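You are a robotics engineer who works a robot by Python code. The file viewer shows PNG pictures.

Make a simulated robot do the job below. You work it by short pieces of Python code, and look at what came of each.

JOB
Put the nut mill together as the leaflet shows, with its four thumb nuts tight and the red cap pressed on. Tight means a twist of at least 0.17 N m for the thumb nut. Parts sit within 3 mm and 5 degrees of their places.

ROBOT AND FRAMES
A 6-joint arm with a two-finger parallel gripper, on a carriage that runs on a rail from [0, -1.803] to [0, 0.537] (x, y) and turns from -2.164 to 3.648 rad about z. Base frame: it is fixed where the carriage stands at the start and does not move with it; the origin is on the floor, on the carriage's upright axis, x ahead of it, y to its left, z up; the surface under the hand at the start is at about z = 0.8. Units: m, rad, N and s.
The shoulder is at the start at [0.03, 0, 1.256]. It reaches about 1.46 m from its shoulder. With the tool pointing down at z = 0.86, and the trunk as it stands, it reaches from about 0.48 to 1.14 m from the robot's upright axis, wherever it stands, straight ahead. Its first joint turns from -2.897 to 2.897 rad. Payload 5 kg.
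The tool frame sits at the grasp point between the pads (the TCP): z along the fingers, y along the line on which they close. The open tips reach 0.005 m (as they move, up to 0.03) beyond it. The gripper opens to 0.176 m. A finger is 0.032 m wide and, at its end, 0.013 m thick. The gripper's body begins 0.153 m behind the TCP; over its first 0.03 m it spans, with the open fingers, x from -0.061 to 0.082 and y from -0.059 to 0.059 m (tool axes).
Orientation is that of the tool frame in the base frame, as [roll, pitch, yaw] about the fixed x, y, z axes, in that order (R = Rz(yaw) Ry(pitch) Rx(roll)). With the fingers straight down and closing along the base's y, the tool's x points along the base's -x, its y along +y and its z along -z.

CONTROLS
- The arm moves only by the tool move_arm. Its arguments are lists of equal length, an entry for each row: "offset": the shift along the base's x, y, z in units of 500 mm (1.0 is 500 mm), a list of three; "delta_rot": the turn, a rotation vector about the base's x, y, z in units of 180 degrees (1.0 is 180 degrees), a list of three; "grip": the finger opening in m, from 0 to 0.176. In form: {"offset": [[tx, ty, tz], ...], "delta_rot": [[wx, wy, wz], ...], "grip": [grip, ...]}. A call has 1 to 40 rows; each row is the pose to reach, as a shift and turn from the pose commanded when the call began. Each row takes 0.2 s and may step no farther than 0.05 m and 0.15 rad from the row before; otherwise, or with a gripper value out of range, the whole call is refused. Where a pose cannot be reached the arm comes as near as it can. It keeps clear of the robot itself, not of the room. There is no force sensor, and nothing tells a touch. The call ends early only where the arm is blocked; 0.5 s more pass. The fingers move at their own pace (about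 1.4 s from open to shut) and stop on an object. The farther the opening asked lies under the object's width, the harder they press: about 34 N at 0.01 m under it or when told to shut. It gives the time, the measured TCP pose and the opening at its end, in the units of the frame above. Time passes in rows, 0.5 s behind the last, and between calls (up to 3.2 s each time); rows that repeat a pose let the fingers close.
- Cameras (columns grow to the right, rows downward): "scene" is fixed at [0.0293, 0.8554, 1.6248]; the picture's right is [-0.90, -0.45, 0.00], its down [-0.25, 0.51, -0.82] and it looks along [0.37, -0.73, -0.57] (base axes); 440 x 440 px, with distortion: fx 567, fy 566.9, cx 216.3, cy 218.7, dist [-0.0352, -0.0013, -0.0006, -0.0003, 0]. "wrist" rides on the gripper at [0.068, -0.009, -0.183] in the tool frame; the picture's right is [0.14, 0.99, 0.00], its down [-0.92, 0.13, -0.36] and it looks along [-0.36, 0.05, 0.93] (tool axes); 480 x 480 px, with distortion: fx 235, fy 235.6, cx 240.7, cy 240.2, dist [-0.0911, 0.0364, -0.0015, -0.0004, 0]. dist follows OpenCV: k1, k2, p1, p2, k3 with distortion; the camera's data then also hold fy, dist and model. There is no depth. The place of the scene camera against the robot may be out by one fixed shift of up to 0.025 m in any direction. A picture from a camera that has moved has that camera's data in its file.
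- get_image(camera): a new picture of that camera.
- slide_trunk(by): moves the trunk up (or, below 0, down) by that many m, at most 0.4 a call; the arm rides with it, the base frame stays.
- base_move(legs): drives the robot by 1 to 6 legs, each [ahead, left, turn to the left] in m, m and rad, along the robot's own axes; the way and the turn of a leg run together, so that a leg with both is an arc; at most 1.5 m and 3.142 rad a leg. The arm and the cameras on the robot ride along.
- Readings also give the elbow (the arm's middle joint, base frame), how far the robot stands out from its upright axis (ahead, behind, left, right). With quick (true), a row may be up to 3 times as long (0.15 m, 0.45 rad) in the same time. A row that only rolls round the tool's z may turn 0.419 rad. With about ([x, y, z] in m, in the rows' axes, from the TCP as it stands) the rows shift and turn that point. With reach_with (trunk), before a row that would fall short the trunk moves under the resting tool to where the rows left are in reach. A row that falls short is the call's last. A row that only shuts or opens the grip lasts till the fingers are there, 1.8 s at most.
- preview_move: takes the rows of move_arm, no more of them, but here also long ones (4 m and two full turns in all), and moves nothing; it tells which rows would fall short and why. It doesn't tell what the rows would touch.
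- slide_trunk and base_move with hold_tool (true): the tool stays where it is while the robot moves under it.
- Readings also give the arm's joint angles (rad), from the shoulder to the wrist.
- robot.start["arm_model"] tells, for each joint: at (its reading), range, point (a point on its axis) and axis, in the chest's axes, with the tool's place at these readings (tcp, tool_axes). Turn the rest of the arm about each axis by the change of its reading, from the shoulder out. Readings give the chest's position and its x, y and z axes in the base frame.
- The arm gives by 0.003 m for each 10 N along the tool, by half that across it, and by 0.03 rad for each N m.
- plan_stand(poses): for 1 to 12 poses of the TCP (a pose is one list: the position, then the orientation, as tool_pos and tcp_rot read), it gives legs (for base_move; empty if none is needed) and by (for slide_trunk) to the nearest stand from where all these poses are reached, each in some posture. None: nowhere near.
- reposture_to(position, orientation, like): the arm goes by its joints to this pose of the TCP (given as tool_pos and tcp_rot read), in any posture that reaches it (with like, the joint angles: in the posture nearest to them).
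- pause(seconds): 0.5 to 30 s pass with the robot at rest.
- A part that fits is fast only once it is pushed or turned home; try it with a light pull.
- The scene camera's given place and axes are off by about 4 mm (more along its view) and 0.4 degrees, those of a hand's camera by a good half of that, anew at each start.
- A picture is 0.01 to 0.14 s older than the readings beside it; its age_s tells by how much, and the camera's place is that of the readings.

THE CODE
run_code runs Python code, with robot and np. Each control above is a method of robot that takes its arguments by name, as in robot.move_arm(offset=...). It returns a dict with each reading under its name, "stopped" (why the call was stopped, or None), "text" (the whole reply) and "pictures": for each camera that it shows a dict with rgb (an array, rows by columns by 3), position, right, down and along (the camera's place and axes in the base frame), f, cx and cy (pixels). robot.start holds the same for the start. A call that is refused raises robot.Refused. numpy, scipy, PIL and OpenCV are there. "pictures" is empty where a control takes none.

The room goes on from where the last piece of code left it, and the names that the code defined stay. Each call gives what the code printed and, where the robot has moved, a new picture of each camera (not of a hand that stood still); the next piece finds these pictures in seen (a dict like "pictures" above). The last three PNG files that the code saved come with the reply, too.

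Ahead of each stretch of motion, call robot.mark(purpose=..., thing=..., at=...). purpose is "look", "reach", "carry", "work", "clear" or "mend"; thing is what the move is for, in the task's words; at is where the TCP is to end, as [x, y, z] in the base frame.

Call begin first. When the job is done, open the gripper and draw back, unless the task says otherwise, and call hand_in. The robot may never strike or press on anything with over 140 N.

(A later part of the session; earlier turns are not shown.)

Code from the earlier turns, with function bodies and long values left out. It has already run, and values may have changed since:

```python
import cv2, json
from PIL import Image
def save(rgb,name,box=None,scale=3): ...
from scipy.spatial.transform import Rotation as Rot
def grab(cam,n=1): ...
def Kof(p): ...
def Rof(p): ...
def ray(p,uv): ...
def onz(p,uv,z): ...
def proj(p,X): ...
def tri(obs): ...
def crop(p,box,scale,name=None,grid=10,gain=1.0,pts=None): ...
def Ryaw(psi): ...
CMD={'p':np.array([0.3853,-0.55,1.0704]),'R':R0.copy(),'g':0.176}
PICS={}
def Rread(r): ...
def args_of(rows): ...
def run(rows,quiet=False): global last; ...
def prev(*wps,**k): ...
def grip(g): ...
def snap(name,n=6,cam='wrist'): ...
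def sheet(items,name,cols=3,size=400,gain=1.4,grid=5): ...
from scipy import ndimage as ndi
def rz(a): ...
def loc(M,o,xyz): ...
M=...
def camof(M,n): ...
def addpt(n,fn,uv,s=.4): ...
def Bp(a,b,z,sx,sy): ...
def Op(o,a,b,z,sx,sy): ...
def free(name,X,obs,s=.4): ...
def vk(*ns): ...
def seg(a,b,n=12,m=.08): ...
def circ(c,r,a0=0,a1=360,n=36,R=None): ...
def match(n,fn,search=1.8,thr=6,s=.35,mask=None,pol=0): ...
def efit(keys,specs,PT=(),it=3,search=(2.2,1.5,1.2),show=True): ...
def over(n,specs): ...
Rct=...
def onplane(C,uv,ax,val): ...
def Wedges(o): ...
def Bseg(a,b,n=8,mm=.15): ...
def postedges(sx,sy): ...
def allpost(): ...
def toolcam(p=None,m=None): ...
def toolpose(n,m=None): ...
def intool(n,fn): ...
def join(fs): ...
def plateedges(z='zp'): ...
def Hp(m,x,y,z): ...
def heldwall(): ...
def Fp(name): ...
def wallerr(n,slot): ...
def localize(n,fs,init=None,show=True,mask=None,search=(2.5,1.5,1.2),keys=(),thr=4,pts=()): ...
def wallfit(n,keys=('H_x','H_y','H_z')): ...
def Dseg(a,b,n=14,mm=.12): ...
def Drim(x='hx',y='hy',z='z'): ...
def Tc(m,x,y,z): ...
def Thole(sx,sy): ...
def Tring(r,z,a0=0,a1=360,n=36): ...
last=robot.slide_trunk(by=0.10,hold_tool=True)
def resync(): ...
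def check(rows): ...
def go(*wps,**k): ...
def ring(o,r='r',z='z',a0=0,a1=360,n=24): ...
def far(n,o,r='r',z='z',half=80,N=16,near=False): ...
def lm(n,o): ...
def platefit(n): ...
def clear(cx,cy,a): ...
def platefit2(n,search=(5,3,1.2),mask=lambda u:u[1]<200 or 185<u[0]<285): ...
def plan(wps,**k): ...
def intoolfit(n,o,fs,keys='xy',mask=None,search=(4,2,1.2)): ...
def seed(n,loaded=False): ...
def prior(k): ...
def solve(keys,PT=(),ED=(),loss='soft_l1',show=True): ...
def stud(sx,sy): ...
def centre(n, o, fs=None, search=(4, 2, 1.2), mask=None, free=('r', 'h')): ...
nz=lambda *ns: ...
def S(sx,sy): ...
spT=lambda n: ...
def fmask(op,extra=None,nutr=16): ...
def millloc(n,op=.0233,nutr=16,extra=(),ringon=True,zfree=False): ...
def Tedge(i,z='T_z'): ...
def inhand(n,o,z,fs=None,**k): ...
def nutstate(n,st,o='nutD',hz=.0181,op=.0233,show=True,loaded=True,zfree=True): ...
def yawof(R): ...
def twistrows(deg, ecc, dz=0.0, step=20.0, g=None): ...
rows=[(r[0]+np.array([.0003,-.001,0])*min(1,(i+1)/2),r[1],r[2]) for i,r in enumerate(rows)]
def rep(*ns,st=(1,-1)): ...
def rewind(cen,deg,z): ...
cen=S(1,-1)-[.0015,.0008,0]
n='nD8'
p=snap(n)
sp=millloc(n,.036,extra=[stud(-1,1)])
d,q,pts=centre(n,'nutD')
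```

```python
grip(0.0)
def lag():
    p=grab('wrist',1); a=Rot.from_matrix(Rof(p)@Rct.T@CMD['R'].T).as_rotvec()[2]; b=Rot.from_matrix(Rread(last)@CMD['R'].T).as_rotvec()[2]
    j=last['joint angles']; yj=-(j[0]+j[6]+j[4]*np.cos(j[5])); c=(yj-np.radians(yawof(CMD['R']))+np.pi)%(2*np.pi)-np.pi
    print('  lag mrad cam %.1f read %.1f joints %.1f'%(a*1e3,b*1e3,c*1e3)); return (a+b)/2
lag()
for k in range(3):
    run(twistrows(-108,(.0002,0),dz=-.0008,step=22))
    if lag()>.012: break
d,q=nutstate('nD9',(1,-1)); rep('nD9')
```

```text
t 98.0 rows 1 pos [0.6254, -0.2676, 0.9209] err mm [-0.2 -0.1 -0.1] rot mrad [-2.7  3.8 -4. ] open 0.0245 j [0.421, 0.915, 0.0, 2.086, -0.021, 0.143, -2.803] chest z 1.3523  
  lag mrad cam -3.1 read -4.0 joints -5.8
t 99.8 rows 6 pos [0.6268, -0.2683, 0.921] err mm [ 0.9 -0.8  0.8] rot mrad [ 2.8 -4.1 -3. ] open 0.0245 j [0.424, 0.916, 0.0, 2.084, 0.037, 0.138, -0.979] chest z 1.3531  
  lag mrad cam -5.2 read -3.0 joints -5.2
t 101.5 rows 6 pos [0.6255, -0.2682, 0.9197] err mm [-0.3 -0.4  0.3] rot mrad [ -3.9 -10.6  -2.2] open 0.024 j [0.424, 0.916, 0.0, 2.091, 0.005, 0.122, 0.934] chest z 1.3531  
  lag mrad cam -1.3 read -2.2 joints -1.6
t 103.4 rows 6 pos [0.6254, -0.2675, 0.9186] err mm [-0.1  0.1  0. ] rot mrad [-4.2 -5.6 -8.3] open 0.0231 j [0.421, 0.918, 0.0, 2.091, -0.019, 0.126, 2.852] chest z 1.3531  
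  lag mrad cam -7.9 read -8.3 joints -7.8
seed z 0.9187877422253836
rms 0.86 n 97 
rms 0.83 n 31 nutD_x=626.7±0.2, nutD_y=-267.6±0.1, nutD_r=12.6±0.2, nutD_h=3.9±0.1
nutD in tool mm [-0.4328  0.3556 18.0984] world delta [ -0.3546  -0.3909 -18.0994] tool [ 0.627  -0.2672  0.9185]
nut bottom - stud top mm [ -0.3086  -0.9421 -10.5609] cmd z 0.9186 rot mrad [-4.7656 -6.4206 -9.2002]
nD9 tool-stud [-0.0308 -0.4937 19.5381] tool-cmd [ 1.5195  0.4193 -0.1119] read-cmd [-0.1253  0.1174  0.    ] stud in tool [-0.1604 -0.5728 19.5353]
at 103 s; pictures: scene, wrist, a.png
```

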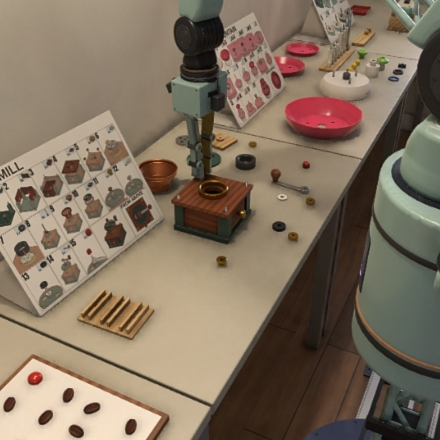

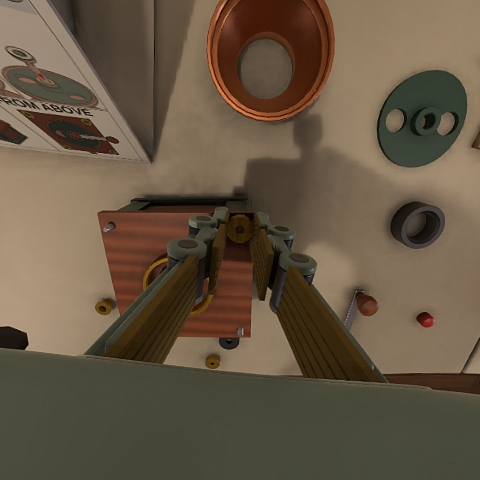

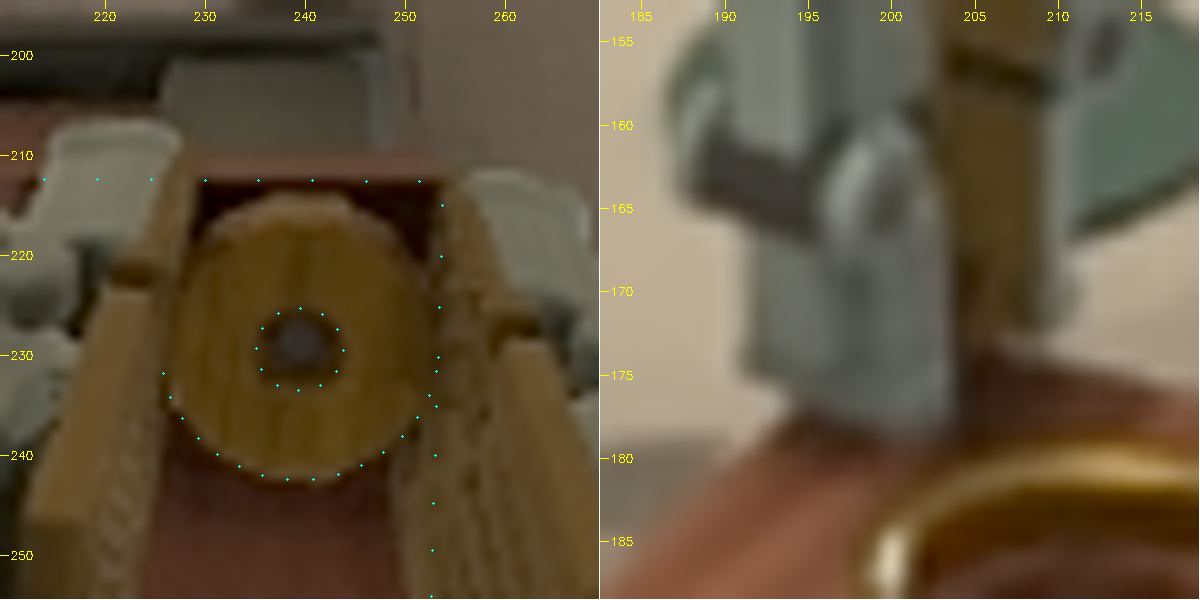

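```python
run(twistrows(-6,(0,0),step=1.5)); lag()
p=snap('nD10',10)
sheet([(PICS['nD9'],(240,228),18),(p,(240,228),18),(PICS['nD7'],(240,228),18),(PICS['nD8'],(240,228),18)],'a.png',cols=2,size=550,gain=2)
```

```text
t 104.6 rows 5 pos [0.6255, -0.2674, 0.9186] err mm [-0.   0.2  0. ] rot mrad [-5.1 -2.  -0.6] open 0.0231 j [0.421, 0.918, 0.0, 2.087, -0.03, 0.131, 2.962] chest z 1.3531  
  lag mrad cam -2.9 read -0.6 joints -2.2
at 105 s; pictures: scene, wrist, a.png
```

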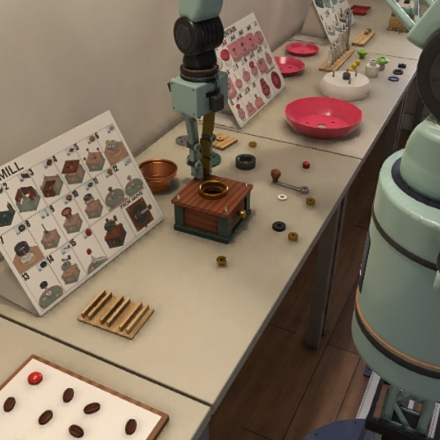

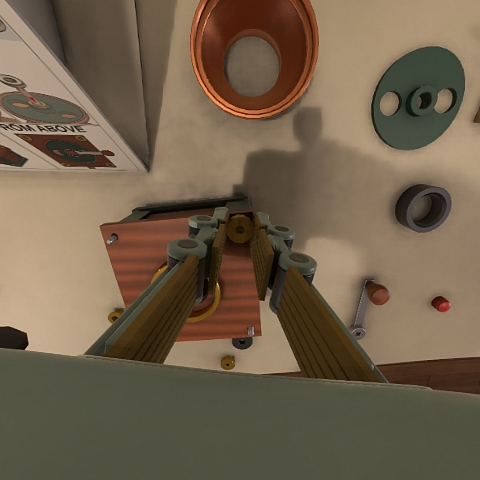

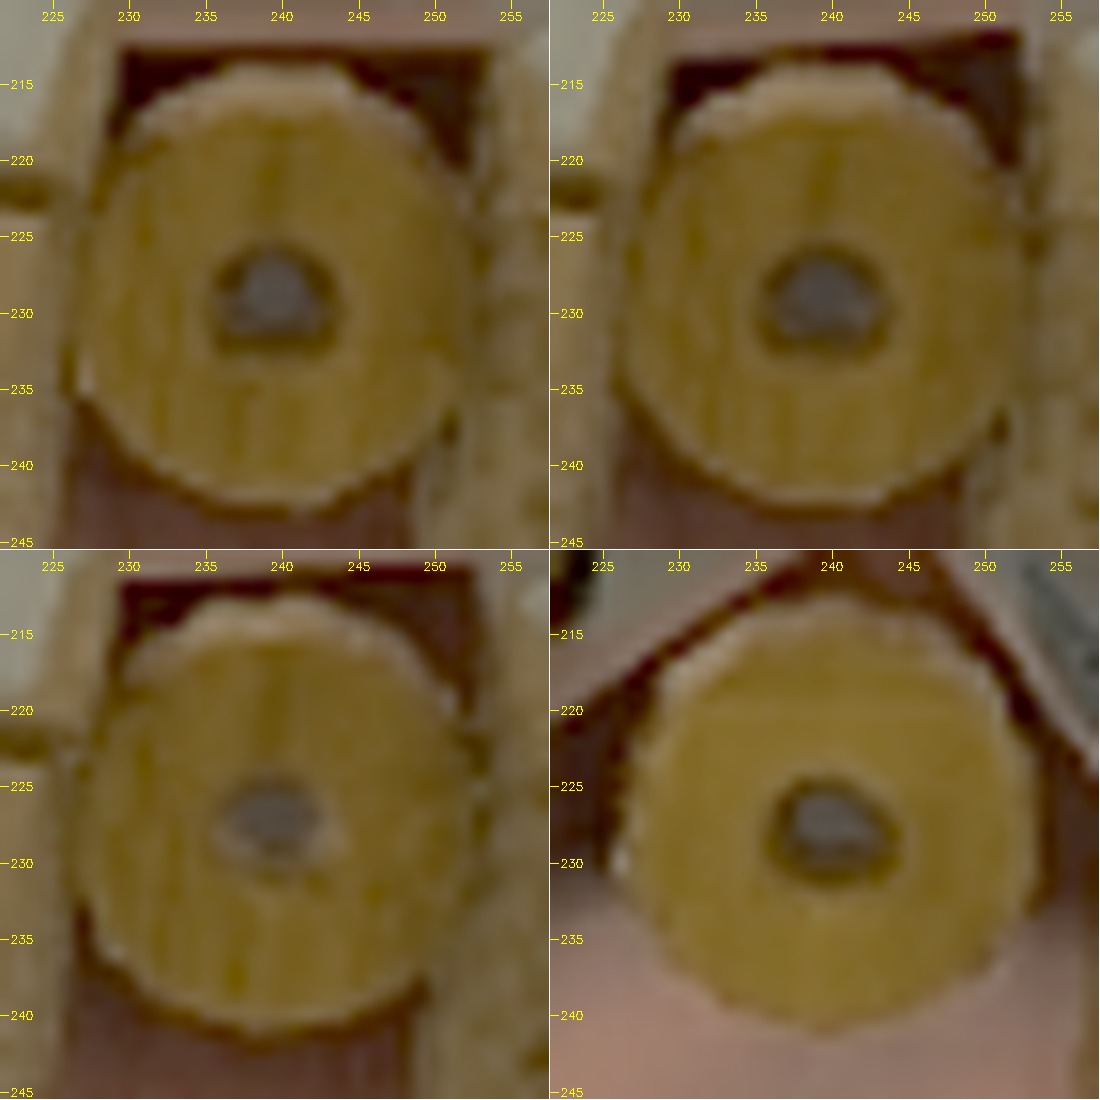

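```python
rewind(cen,190,.9195)
n='nD11'; p=snap(n); seed(n); sp=millloc(n,.036,extra=[stud(-1,1)]); rep(n); lag()
M['nutD_x'],M['nutD_y']=S(1,-1)[:2]; M['nutD_z']=.9005; d,q,pts=centre(n,'nutD')
sheet([(p,(240,225),30,np.vstack([pts,over(n,sp)])),(grab('scene',8),proj(camof(M,'sc0'),S(1,-1)),18)],'a.png',cols=2,size=600)
```

```text
t 105.2 rows 1 pos [0.6254, -0.2674, 0.9185] err mm [-0.1  0.2 -0.1] rot mrad [-4.7 -0.  -0.6] open 0.0359 j [0.421, 0.918, 0.0, 2.086, -0.035, 0.134, 2.967] chest z 1.3531  
t 108.0 rows 10 pos [0.6248, -0.2672, 0.9197] err mm [-0.8  0.3  0.2] rot mrad [ 7.6 -1.3  2.3] open 0.0359 j [0.428, 0.916, 0.0, 2.084, 0.058, 0.145, -0.45] chest z 1.3531  
rms 1.01 n 158 
nD11 tool-stud [-1.0816 -0.6813 20.8257] tool-cmd [0.4184 0.1187 0.2757] read-cmd [-0.7756  0.3045  0.2   ] stud in tool [-1.0504  0.5973 20.8299]
  lag mrad cam 2.5 read 2.3 joints -0.5
rms 0.58 n 32 nutD_x=628.0±0.1, nutD_y=-267.4±0.1, nutD_r=12.4±0.1, nutD_h=4.1±0.1
nutD in tool mm [-1.9767 -0.0216 19.2764] world delta [  1.9834   0.0189 -19.2757] tool [ 0.626  -0.2674  0.9198]
at 108 s; pictures: scene, wrist, a.png
```

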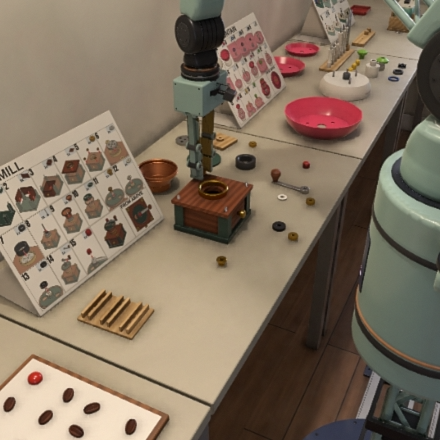

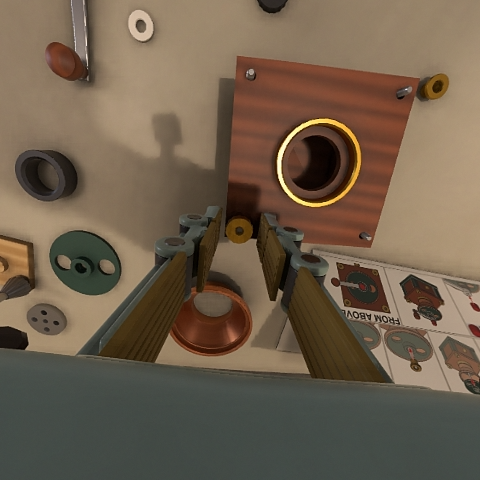

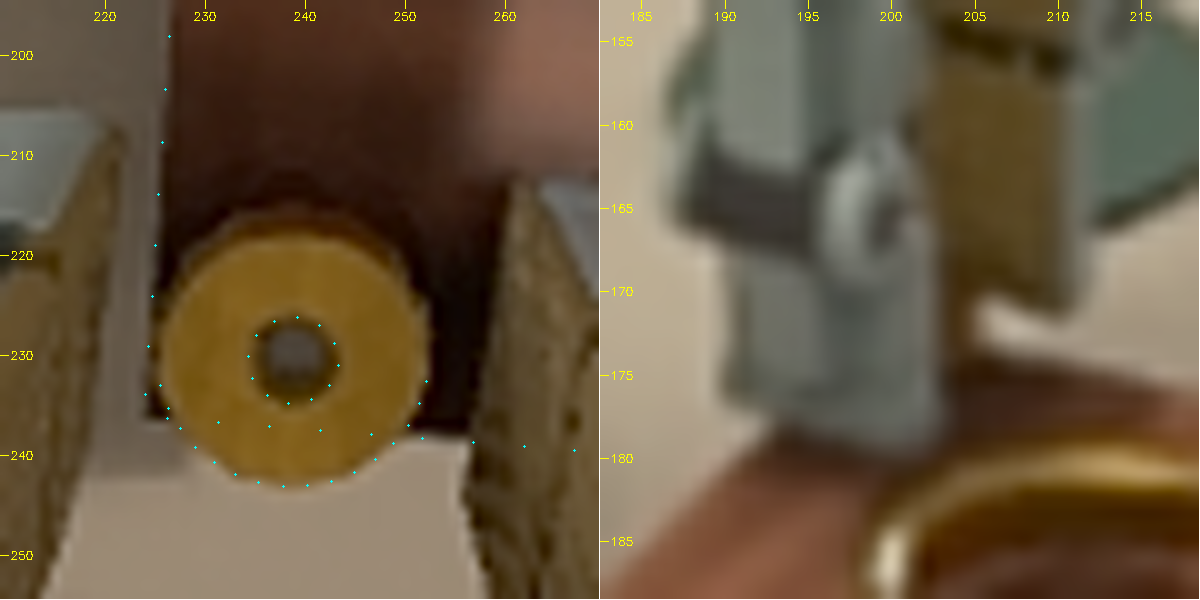

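```python
ns=['nD2','nD3','nD5','nD6','nD7','nD8','nD9','nD10','nD11']
def polar(n,c,r0=8,r1=17):
    img=PICS[n]['f32']; th=np.radians(np.arange(0,360,1.)); rr=np.arange(r0,r1,.1)
    X=c[0]+rr[:,None]*np.cos(th); Y=c[1]+rr[:,None]*np.sin(th)
    out=np.stack([ndi.map_coordinates(img[...,k],[Y,X],order=3) for k in range(3)],-1)
    return np.clip(255*(np.clip(out,0,255)/150)**.7,0,255).astype(np.uint8)
cs={'nD2':(239.5,228),'nD3':(239.2,227.8),'nD5':(239.3,227.8),'nD6':(239.7,227.8),'nD7':(239.4,228),'nD8':(239.6,228),'nD9':(239.3,229.6),'nD10':(239.3,229.6),'nD11':(238.9,230.5)}
im=np.vstack([polar(n,cs[n]) for n in ns]); Image.fromarray(cv2.resize(im,None,fx=4,fy=1.3,interpolation=cv2.INTER_CUBIC)).save('a.png')
c=proj(camof(M,'sc0'),S(1,-1))
sheet([(PICS[n],c,10) for n in ('s_nD4','s_nD5','s_nD7','s_nD9')],'b.png',cols=4,size=380,gain=1.8)
sheet([(PICS[n],cs[n],8) for n in ns],'c.png',cols=3,size=380,gain=2)
```

```text
at 108 s; pictures: a.png, b.png, c.png
```

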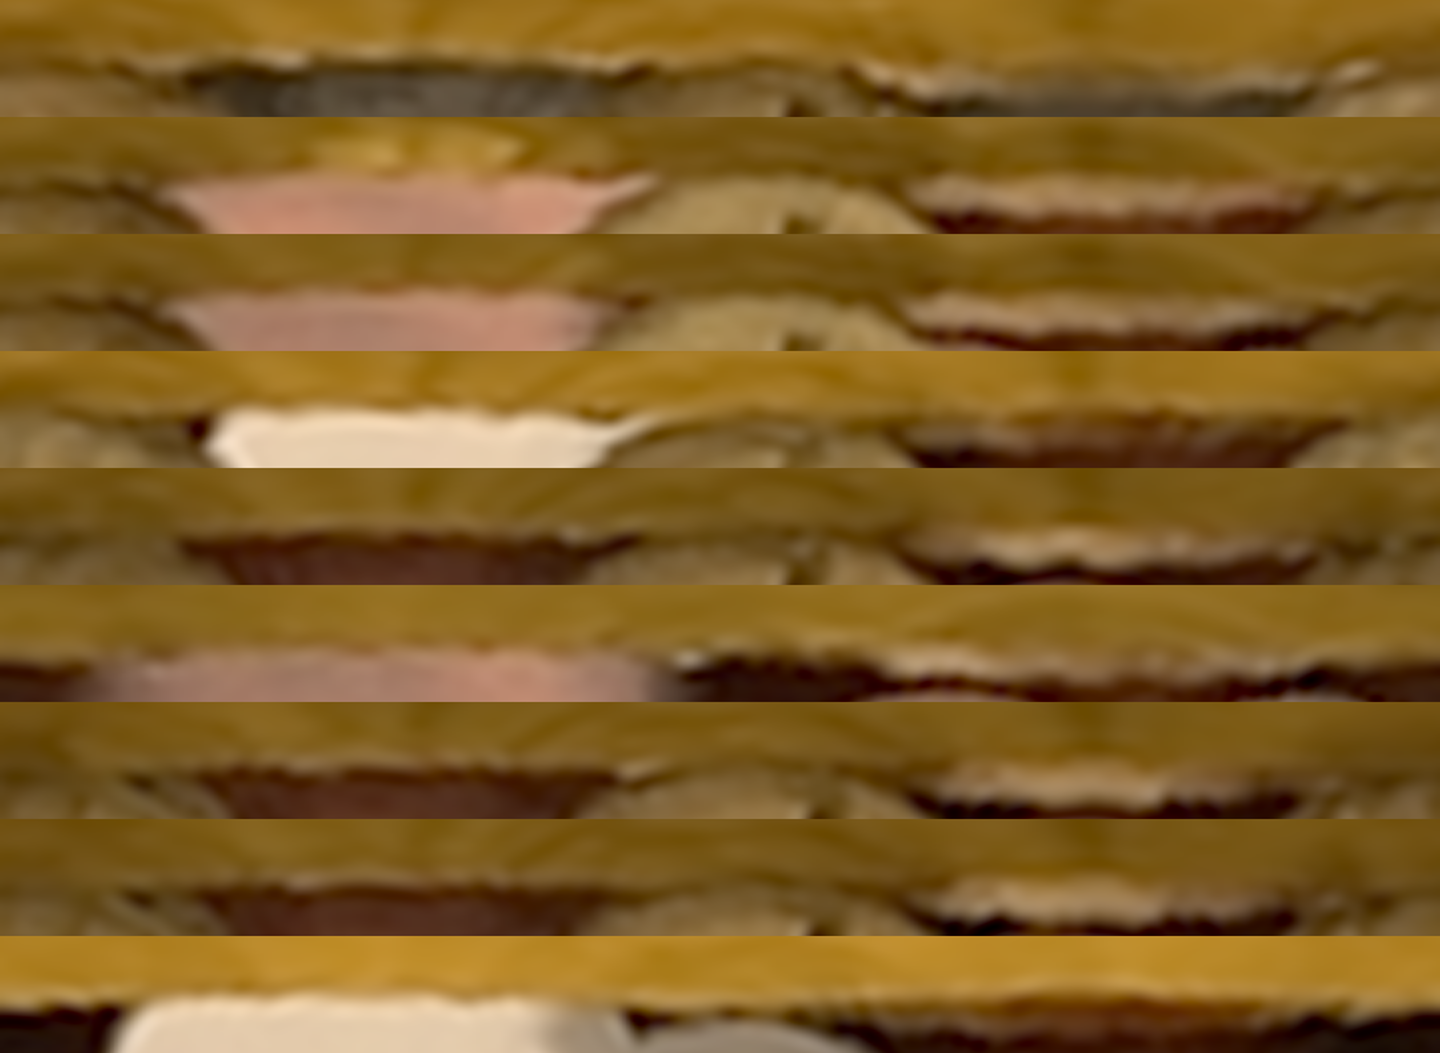

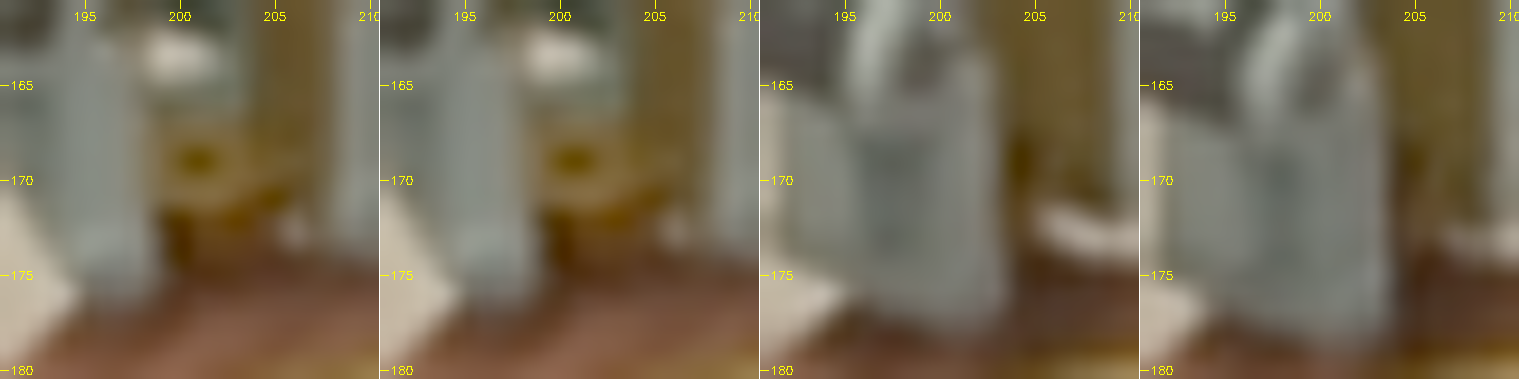

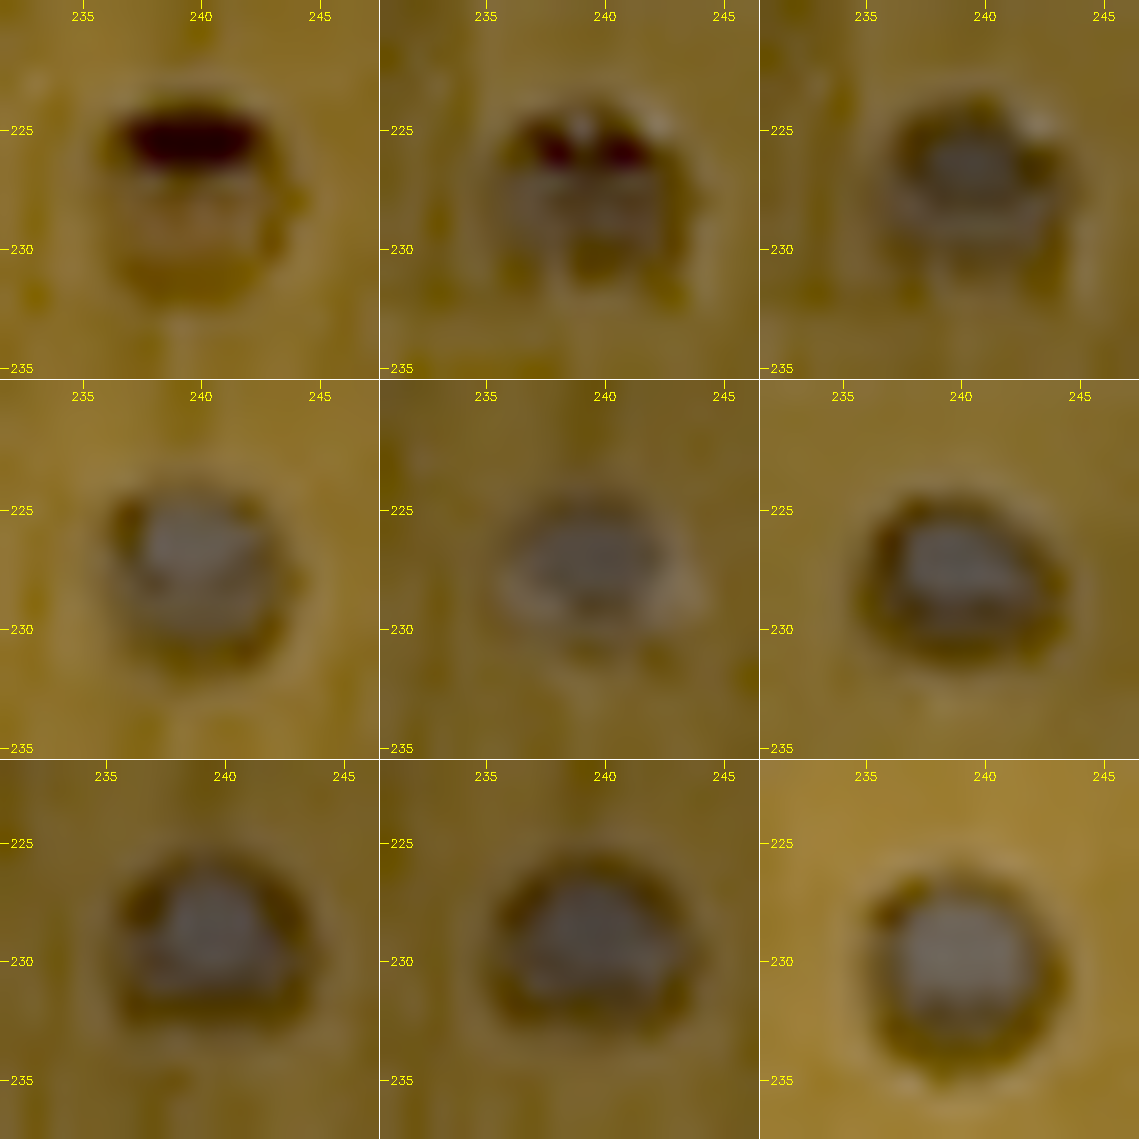

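```python
run([(CMD['p']+[.0008,0,0],CMD['R'],0.0)]); 
if last['opening']>.026: grip(0.0)
lag(); snap('nD12')
def turn(deg,dz=0.,ecc=(0,0),step=20,tail=(5,2.5,1)):
    a=abs(deg)-sum(tail); N=max(1,int(np.ceil(a/step))); st=np.r_[np.full(N,a/N),tail]; f=np.cumsum(st)/st.sum()
    e=CMD['R']@np.array([ecc[0],ecc[1],0]); c=CMD['p']+e
    rows=[(c-rz(np.radians(deg*k))@e+[0,0,dz*k],rz(np.radians(deg*k))@CMD['R'],CMD['g']) for k in f]
    assert check(rows); run(rows); return lag()
ns=['nD12']
for k in range(3):
    L=turn(-50 if k<2 else -70,dz=-.0002); ns.append(f'nD{13+k}'); snap(ns[-1])
    if L>.010: break
def polars(ns,name='a.png'):
    ims=[]
    for n in ns:
        seed(n,True); t,R=toolpose(n); X=t+R@np.array([0,0,.018]); M['nutX_x'],M['nutX_y'],M['nutX_z']=X; M['nutX_r']=.0122; M['nutX_h']=.004
        efit(['nutX_x','nutX_y'],[(n,join(lm(n,'nutX')))],search=(3,2,1.2),show=False); c=proj(camof(M,n),Fp('nutX')(M)); print(n,c.round(2)); ims.append(polar(n,c))
    Image.fromarray(cv2.resize(np.vstack(ims),None,fx=4,fy=2,interpolation=cv2.INTER_CUBIC)).save(name)
polars(ns); sheet([(PICS[n],(240,228),18) for n in ns],'b.png',cols=4,size=400,gain=2)
```

```text
t 108.8 rows 1 pos [0.6252, -0.2675, 0.9196] err mm [-1.2  0.   0.1] rot mrad [ 7.6 -1.3  2.3] open 0.0243 j [0.426, 0.918, 0.0, 2.082, 0.052, 0.145, -0.445] chest z 1.3531  
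  lag mrad cam 1.7 read 2.3 joints 2.5
t 110.3 rows 6 pos [0.6253, -0.2671, 0.9194] err mm [-1.1  0.4  0.1] rot mrad [ 3.  -2.2 -3. ] open 0.0243 j [0.424, 0.916, 0.0, 2.086, 0.042, 0.136, 0.445] chest z 1.3531  
  lag mrad cam -4.1 read -3.0 joints -3.0
t 111.8 rows 6 pos [0.6267, -0.267, 0.9197] err mm [0.3 0.5 0.6] rot mrad [-3.7 -2.9 -1.4] open 0.0243 j [0.421, 0.918, 0.0, 2.086, -0.023, 0.134, 1.384] chest z 1.3531  
  lag mrad cam -3.3 read -1.4 joints -2.0
t 113.4 rows 7 pos [0.6271, -0.2673, 0.9195] err mm [0.7 0.2 0.6] rot mrad [-1.   2.9 -1.6] open 0.0243 j [0.419, 0.918, 0.0, 2.08, -0.03, 0.145, 2.615] chest z 1.3531  
  lag mrad cam -2.8 read -1.6 joints -2.3
nD12 [239.21 230.36]
nD13 [239.15 230.13]
nD14 [239.14 230.18]
nD15 [239.22 230.55]
at 113 s; pictures: scene, wrist, a.png, b.png
```

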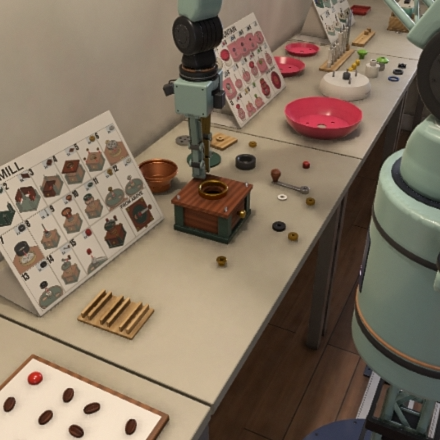

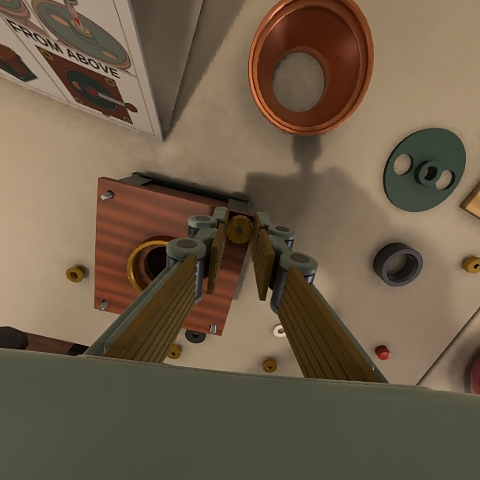

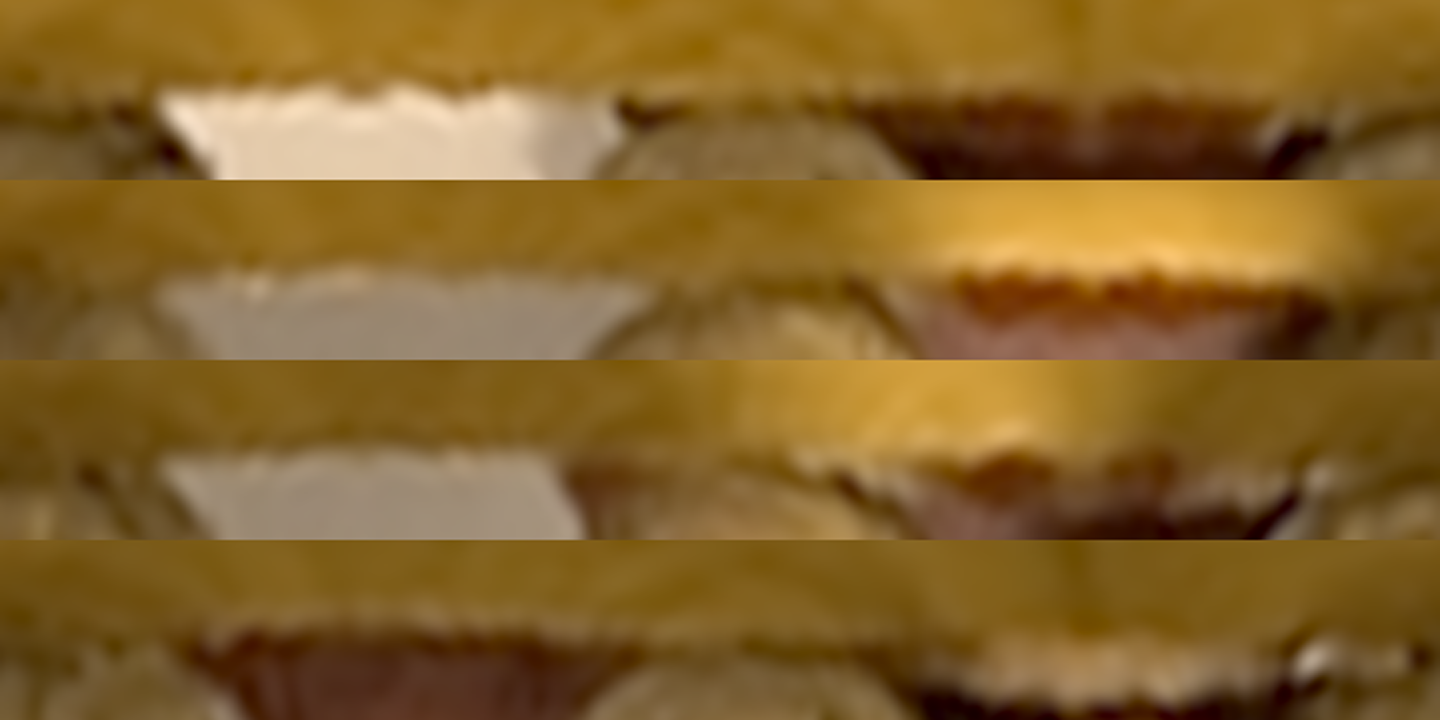

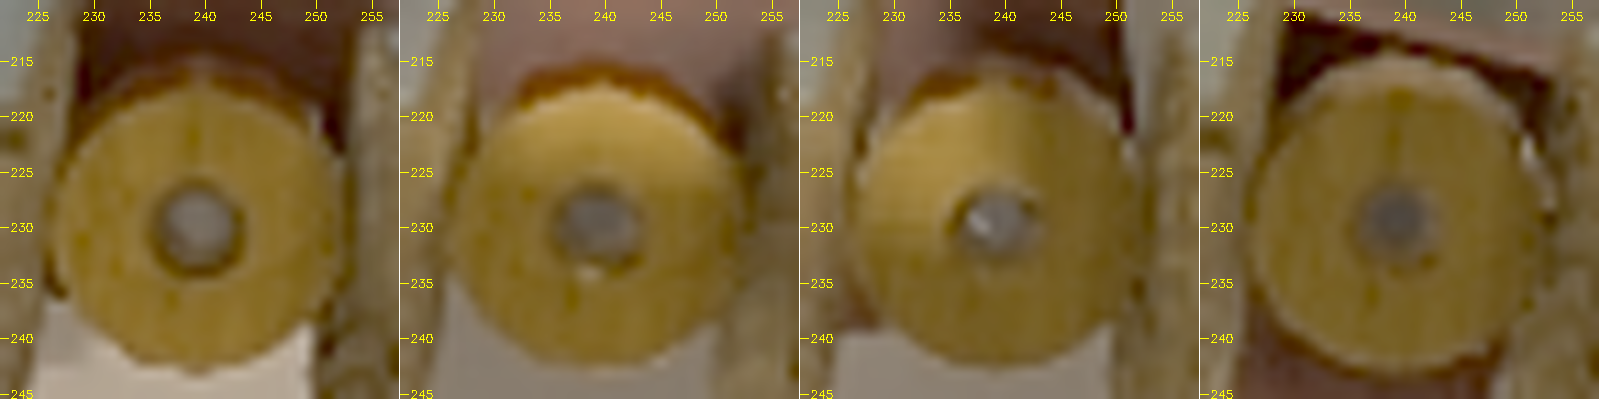

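```python
go(dict(p=CMD['p']+[0,0,.004],v=.003)); n='nD16'; p=snap(n); lag()
for n in ('nD15','nD16'):
    seed(n,True); millloc(n,.0243,extra=[stud(-1,1)],zfree=True); rep(n)
sheet([(PICS['nD15'],(240,228),20),(p,(240,228),20)],'a.png',cols=2,size=600,gain=2)
```

```text
t 113.9 rows 2 pos [0.6271, -0.2673, 0.9195] err mm [ 0.7  0.2 -3.4] rot mrad [-1.   2.9 -1.6] open 0.0243 j [0.419, 0.918, 0.0, 2.082, -0.031, 0.145, 2.616] chest z 1.353  
  lag mrad cam -2.6 read -1.6 joints -2.4
rms 0.96 n 127 
nD15 tool-stud [ 0.9673 -0.3758 19.9553] tool-cmd [1.6673 0.4242 0.0053] read-cmd [0.7244 0.2045 0.6   ] stud in tool [-0.8553 -0.5582 19.9561]
rms 0.95 n 127 
nD16 tool-stud [ 0.9938 -0.2998 19.9601] tool-cmd [ 1.6938  0.5002 -3.9899] read-cmd [ 0.7244  0.2045 -3.4   ] stud in tool [-0.8764 -0.4834 19.962 ]
at 114 s; pictures: scene, wrist, a.png
```

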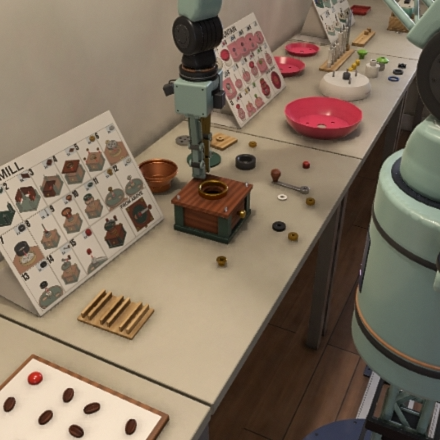

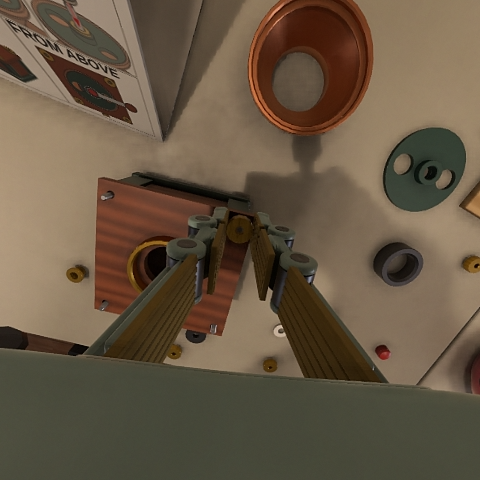

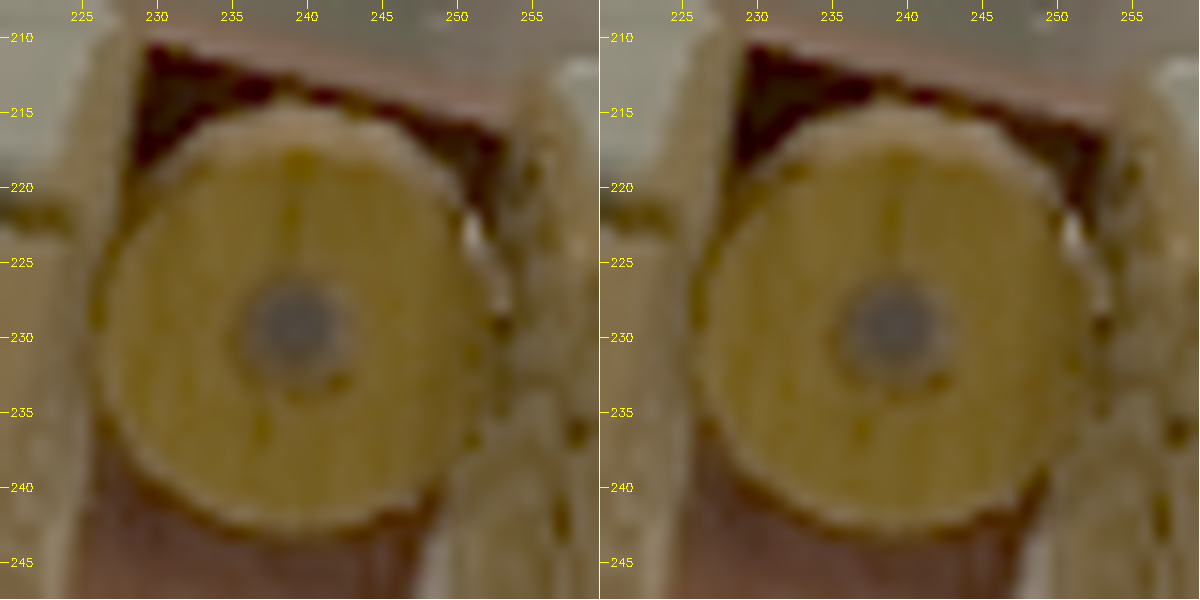

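```python
turn(-19,step=6,tail=(4,2,1)); n='nD17'; p=snap(n)
for n in ('nD12','nD13','nD14','nD15','nD16','nD17'):
    seed(n,True); millloc(n,.0243,extra=[stud(-1,1)],zfree=True); rep(n)
sheet([(PICS['nD16'],(240,228),20),(p,(240,228),20)],'a.png',cols=2,size=600,gain=2)
```

```text
t 115.3 rows 5 pos [0.6271, -0.2674, 0.9195] err mm [ 0.7  0.1 -3.4] rot mrad [-3.   3.6 -2. ] open 0.0243 j [0.421, 0.918, 0.0, 2.08, -0.026, 0.145, 2.941] chest z 1.3531  
  lag mrad cam -0.9 read -2.0 joints -2.7
rms 1.08 n 159 
nD12 tool-stud [-0.7166 -0.9147 21.2095] tool-cmd [-0.0166 -0.1147  0.6595] read-cmd [-1.1756  0.0045  0.1   ] stud in tool [-0.6594  0.9067 21.2117]
rms 1.22 n 134 
nD13 tool-stud [-0.7739 -0.2587 20.7032] tool-cmd [-0.0739  0.5413  0.3532] read-cmd [-1.0756  0.4045  0.1   ] stud in tool [-0.2343  0.6994 20.7062]
rms 1.05 n 156 
nD14 tool-stud [-0.2971 -0.0109 20.632 ] tool-cmd [0.4029 0.7891 0.482 ] read-cmd [0.3244 0.5045 0.6   ] stud in tool [ 0.1506  0.1759 20.6328]
rms 0.96 n 127 
nD15 tool-stud [ 0.9673 -0.3758 19.9553] tool-cmd [1.6673 0.4242 0.0053] read-cmd [0.7244 0.2045 0.6   ] stud in tool [-0.8553 -0.5582 19.9561]
rms 0.95 n 127 
nD16 tool-stud [ 0.9938 -0.2998 19.9601] tool-cmd [ 1.6938  0.5002 -3.9899] read-cmd [ 0.7244  0.2045 -3.4   ] stud in tool [-0.8764 -0.4834 19.962 ]
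rms 0.67 n 84 
nD17 tool-stud [ 1.12   -0.447  19.8384] tool-cmd [ 1.82    0.353  -4.1116] read-cmd [ 0.7244  0.1045 -3.4   ] stud in tool [-1.1211 -0.3017 19.841 ]
at 115 s; pictures: scene, wrist, a.png
```

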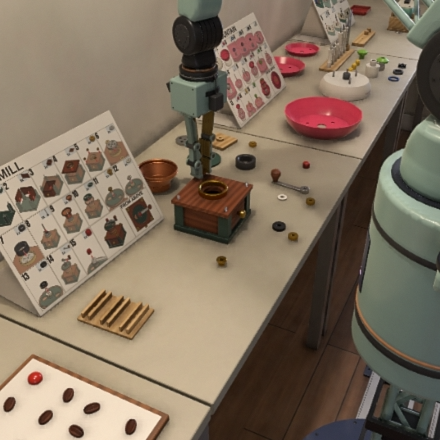

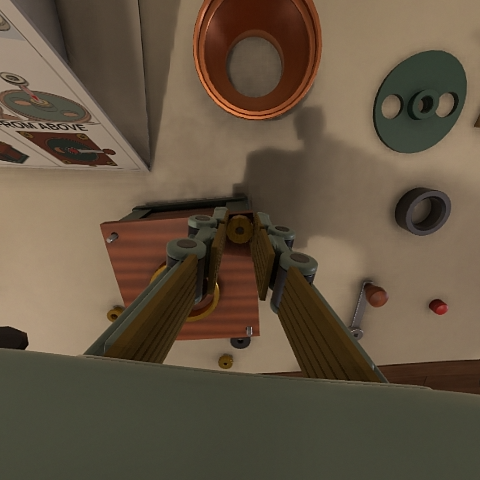

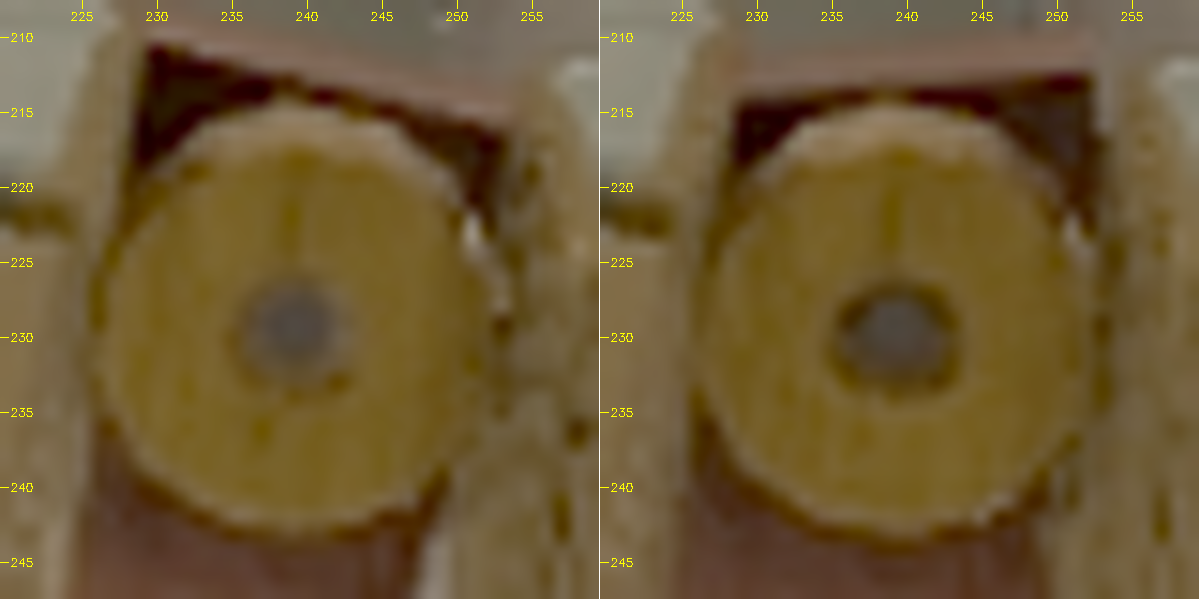

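```python
cen=np.array([.6273,-.2673,0])-[.0012,.0005,0]
rewind(cen,326,.9195)
n='nD18'; p=snap(n); PICS['s_nD18']=grab('scene',16)
ang={'nD4':0,'nD5':0,'nD6':120,'nD7':328,'nD8':328,'nD9':652,'nD10':658,'nD11':658,'nD12':658,'nD13':708,'nD14':758,'nD15':828,'nD17':847,'nD18':847}
for n in ang:
    seed(n,True); op=PICS[n]['read']['opening']; millloc(n,op,extra=[stud(-1,1)],zfree=True) if 0 else efit(vk(n),[(n,join([Tedge(i) for i in range(4)]+[Tring('T_ri','T_zr'),stud(-1,1)]),dict(mask=fmask(op)))],search=(2.5,1.5,1.2),show=False)
    t,R=toolpose(n); M['nutX_x'],M['nutX_y'],M['nutX_z']=.6273,-.2673,.903; M['nutX_r']=.0124
    efit(['nutX_x','nutX_y'],[(n,far(n,'nutX',half=55,N=24))],search=(3,2,1.2),show=False)
    C=camof(M,n); d=(Fp('nutX')(M)-[.6273,-.2673,.903]); u=np.array(C['position'])-Fp('nutX')(M); h=np.linalg.norm(u[:2]); 
    print(n,ang[n],'nut top z %.1f'%(1e3*(.903-(d[:2]@u[:2])/h*u[2]/h)),'side %.2f'%(1e3*np.cross(u/h,d)[2]),'tool z %.1f'%(t[2]*1e3))
c=proj(camof(M,'sc0'),S(1,-1))
sheet([(PICS[n],c,10) for n in ('s_nD5','s_nD18','sc7')]+[(PICS[n],(240,228),9) for n in ('nD5','nD8','nD18')],'b.png',cols=3,size=500,gain=1.8)
```

```text
t 116.0 rows 1 pos [0.6283, -0.2683, 0.9229] err mm [ 1.9 -0.8  0. ] rot mrad [-3.   3.6 -2. ] open 0.036 j [0.419, 0.913, 0.0, 2.082, -0.026, 0.15, 2.943] chest z 1.3531  
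t 120.2 rows 16 pos [0.6265, -0.2669, 0.92] err mm [0.4 0.9 0.5] rot mrad [0.3 6.8 3.4] open 0.036 j [0.421, 0.918, 0.0, 2.08, -0.028, 0.148, -2.752] chest z 1.3531  
nD4 0 nut top z 903.9 side -0.20 tool z 923.4
nD5 0 nut top z 904.1 side -0.16 tool z 923.0
nD6 120 nut top z 901.6 side -0.23 tool z 921.9
nD7 328 nut top z 903.6 side -0.22 tool z 921.0
nD8 328 nut top z 903.2 side -0.16 tool z 920.0
nD9 652 nut top z 902.3 side -0.17 tool z 918.5
nD10 658 nut top z 902.4 side -0.35 tool z 918.3
nD11 658 nut top z 903.0 side 0.09 tool z 920.4
nD12 658 nut top z 902.5 side 0.10 tool z 920.2
nD13 708 nut top z 901.3 side 0.38 tool z 919.7
nD14 758 nut top z 902.7 side 0.37 tool z 919.6
nD15 828 nut top z 901.8 side -0.40 tool z 918.9
nD17 847 nut top z 901.5 side 0.02 tool z 918.8
nD18 847 nut top z 901.3 side 0.58 tool z 918.3
at 120 s; pictures: scene, wrist, b.png
```

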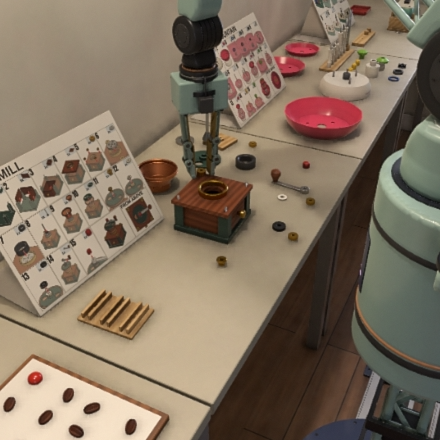

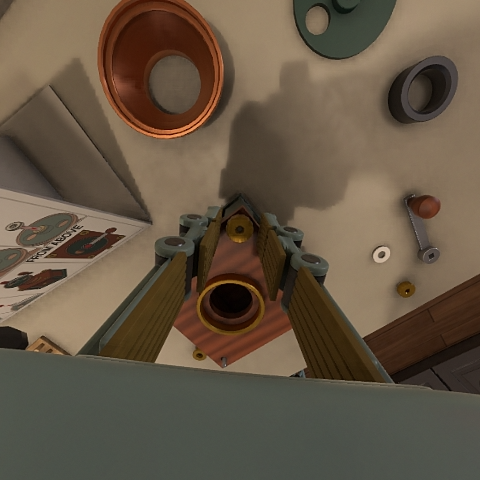

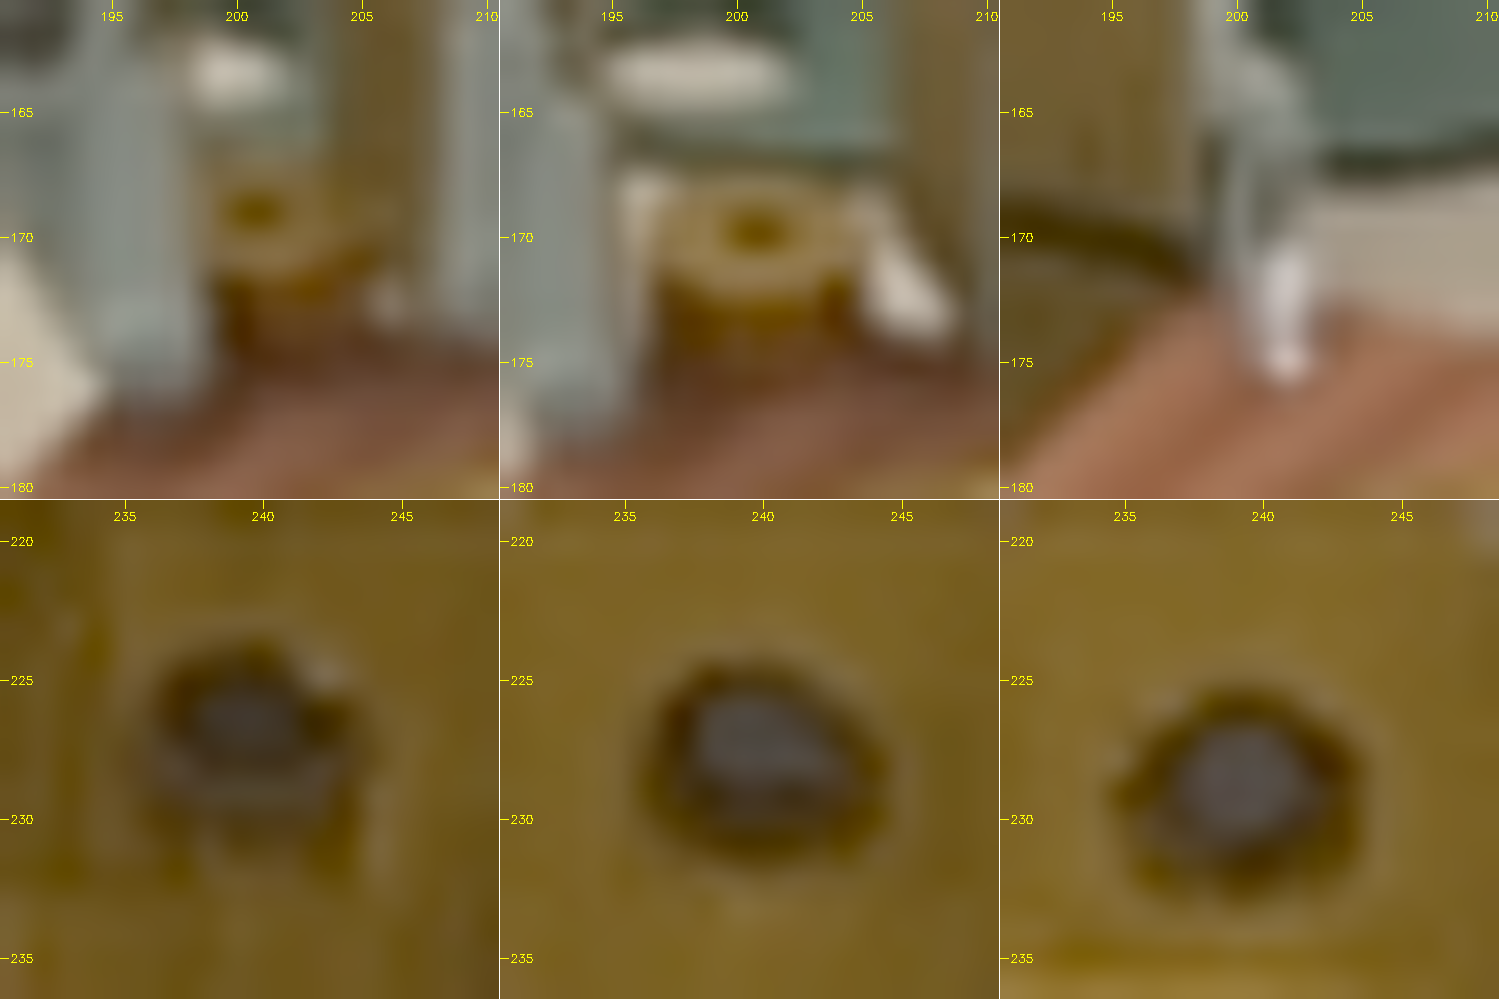

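```python
grip(0.0); lag(); tot=847
for k in range(4):
    L=turn(-82,dz=-.0002,step=23,tail=(8,3,1)); tot+=82
    if L>.007: break
print(tot); p=snap('nD19')
```

```text
t 121.0 rows 1 pos [0.6265, -0.2668, 0.9204] err mm [0.4 1.  0.9] rot mrad [-1.1  5.4  3.4] open 0.0248 j [0.421, 0.916, 0.0, 2.082, -0.028, 0.147, -2.752] chest z 1.3531  
  lag mrad cam 4.7 read 3.4 joints 2.5
t 122.7 rows 7 pos [0.6274, -0.2675, 0.9205] err mm [1.3 0.3 1.2] rot mrad [ 4.6  1.  -6.4] open 0.0248 j [0.424, 0.916, 0.0, 2.08, 0.033, 0.147, -1.375] chest z 1.3531  
  lag mrad cam -5.6 read -6.4 joints -6.7
t 124.3 rows 7 pos [0.6273, -0.2686, 0.9208] err mm [ 1.2 -0.8  1.7] rot mrad [ 3.6 -0.9 -2.4] open 0.0248 j [0.424, 0.916, 0.0, 2.082, 0.024, 0.141, 0.061] chest z 1.3531  
  lag mrad cam -2.9 read -2.4 joints -2.6
t 125.9 rows 7 pos [0.627, -0.2682, 0.9196] err mm [ 0.9 -0.4  0.7] rot mrad [-18.2  -5.4  -1.2] open 0.0248 j [0.417, 0.916, 0.0, 2.091, -0.101, 0.124, 1.621] chest z 1.3531  
  lag mrad cam -0.3 read -1.2 joints -0.5
t 127.8 rows 7 pos [0.6274, -0.268, 0.9194] err mm [ 1.3 -0.2  0.7] rot mrad [ 2.6 13.8 -1.1] open 0.0248 j [0.421, 0.92, 0.0, 2.073, -0.024, 0.162, 2.972] chest z 1.3531  
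  lag mrad cam 1.7 read -1.1 joints -0.8
1175
at 128 s; pictures: scene, wrist
```

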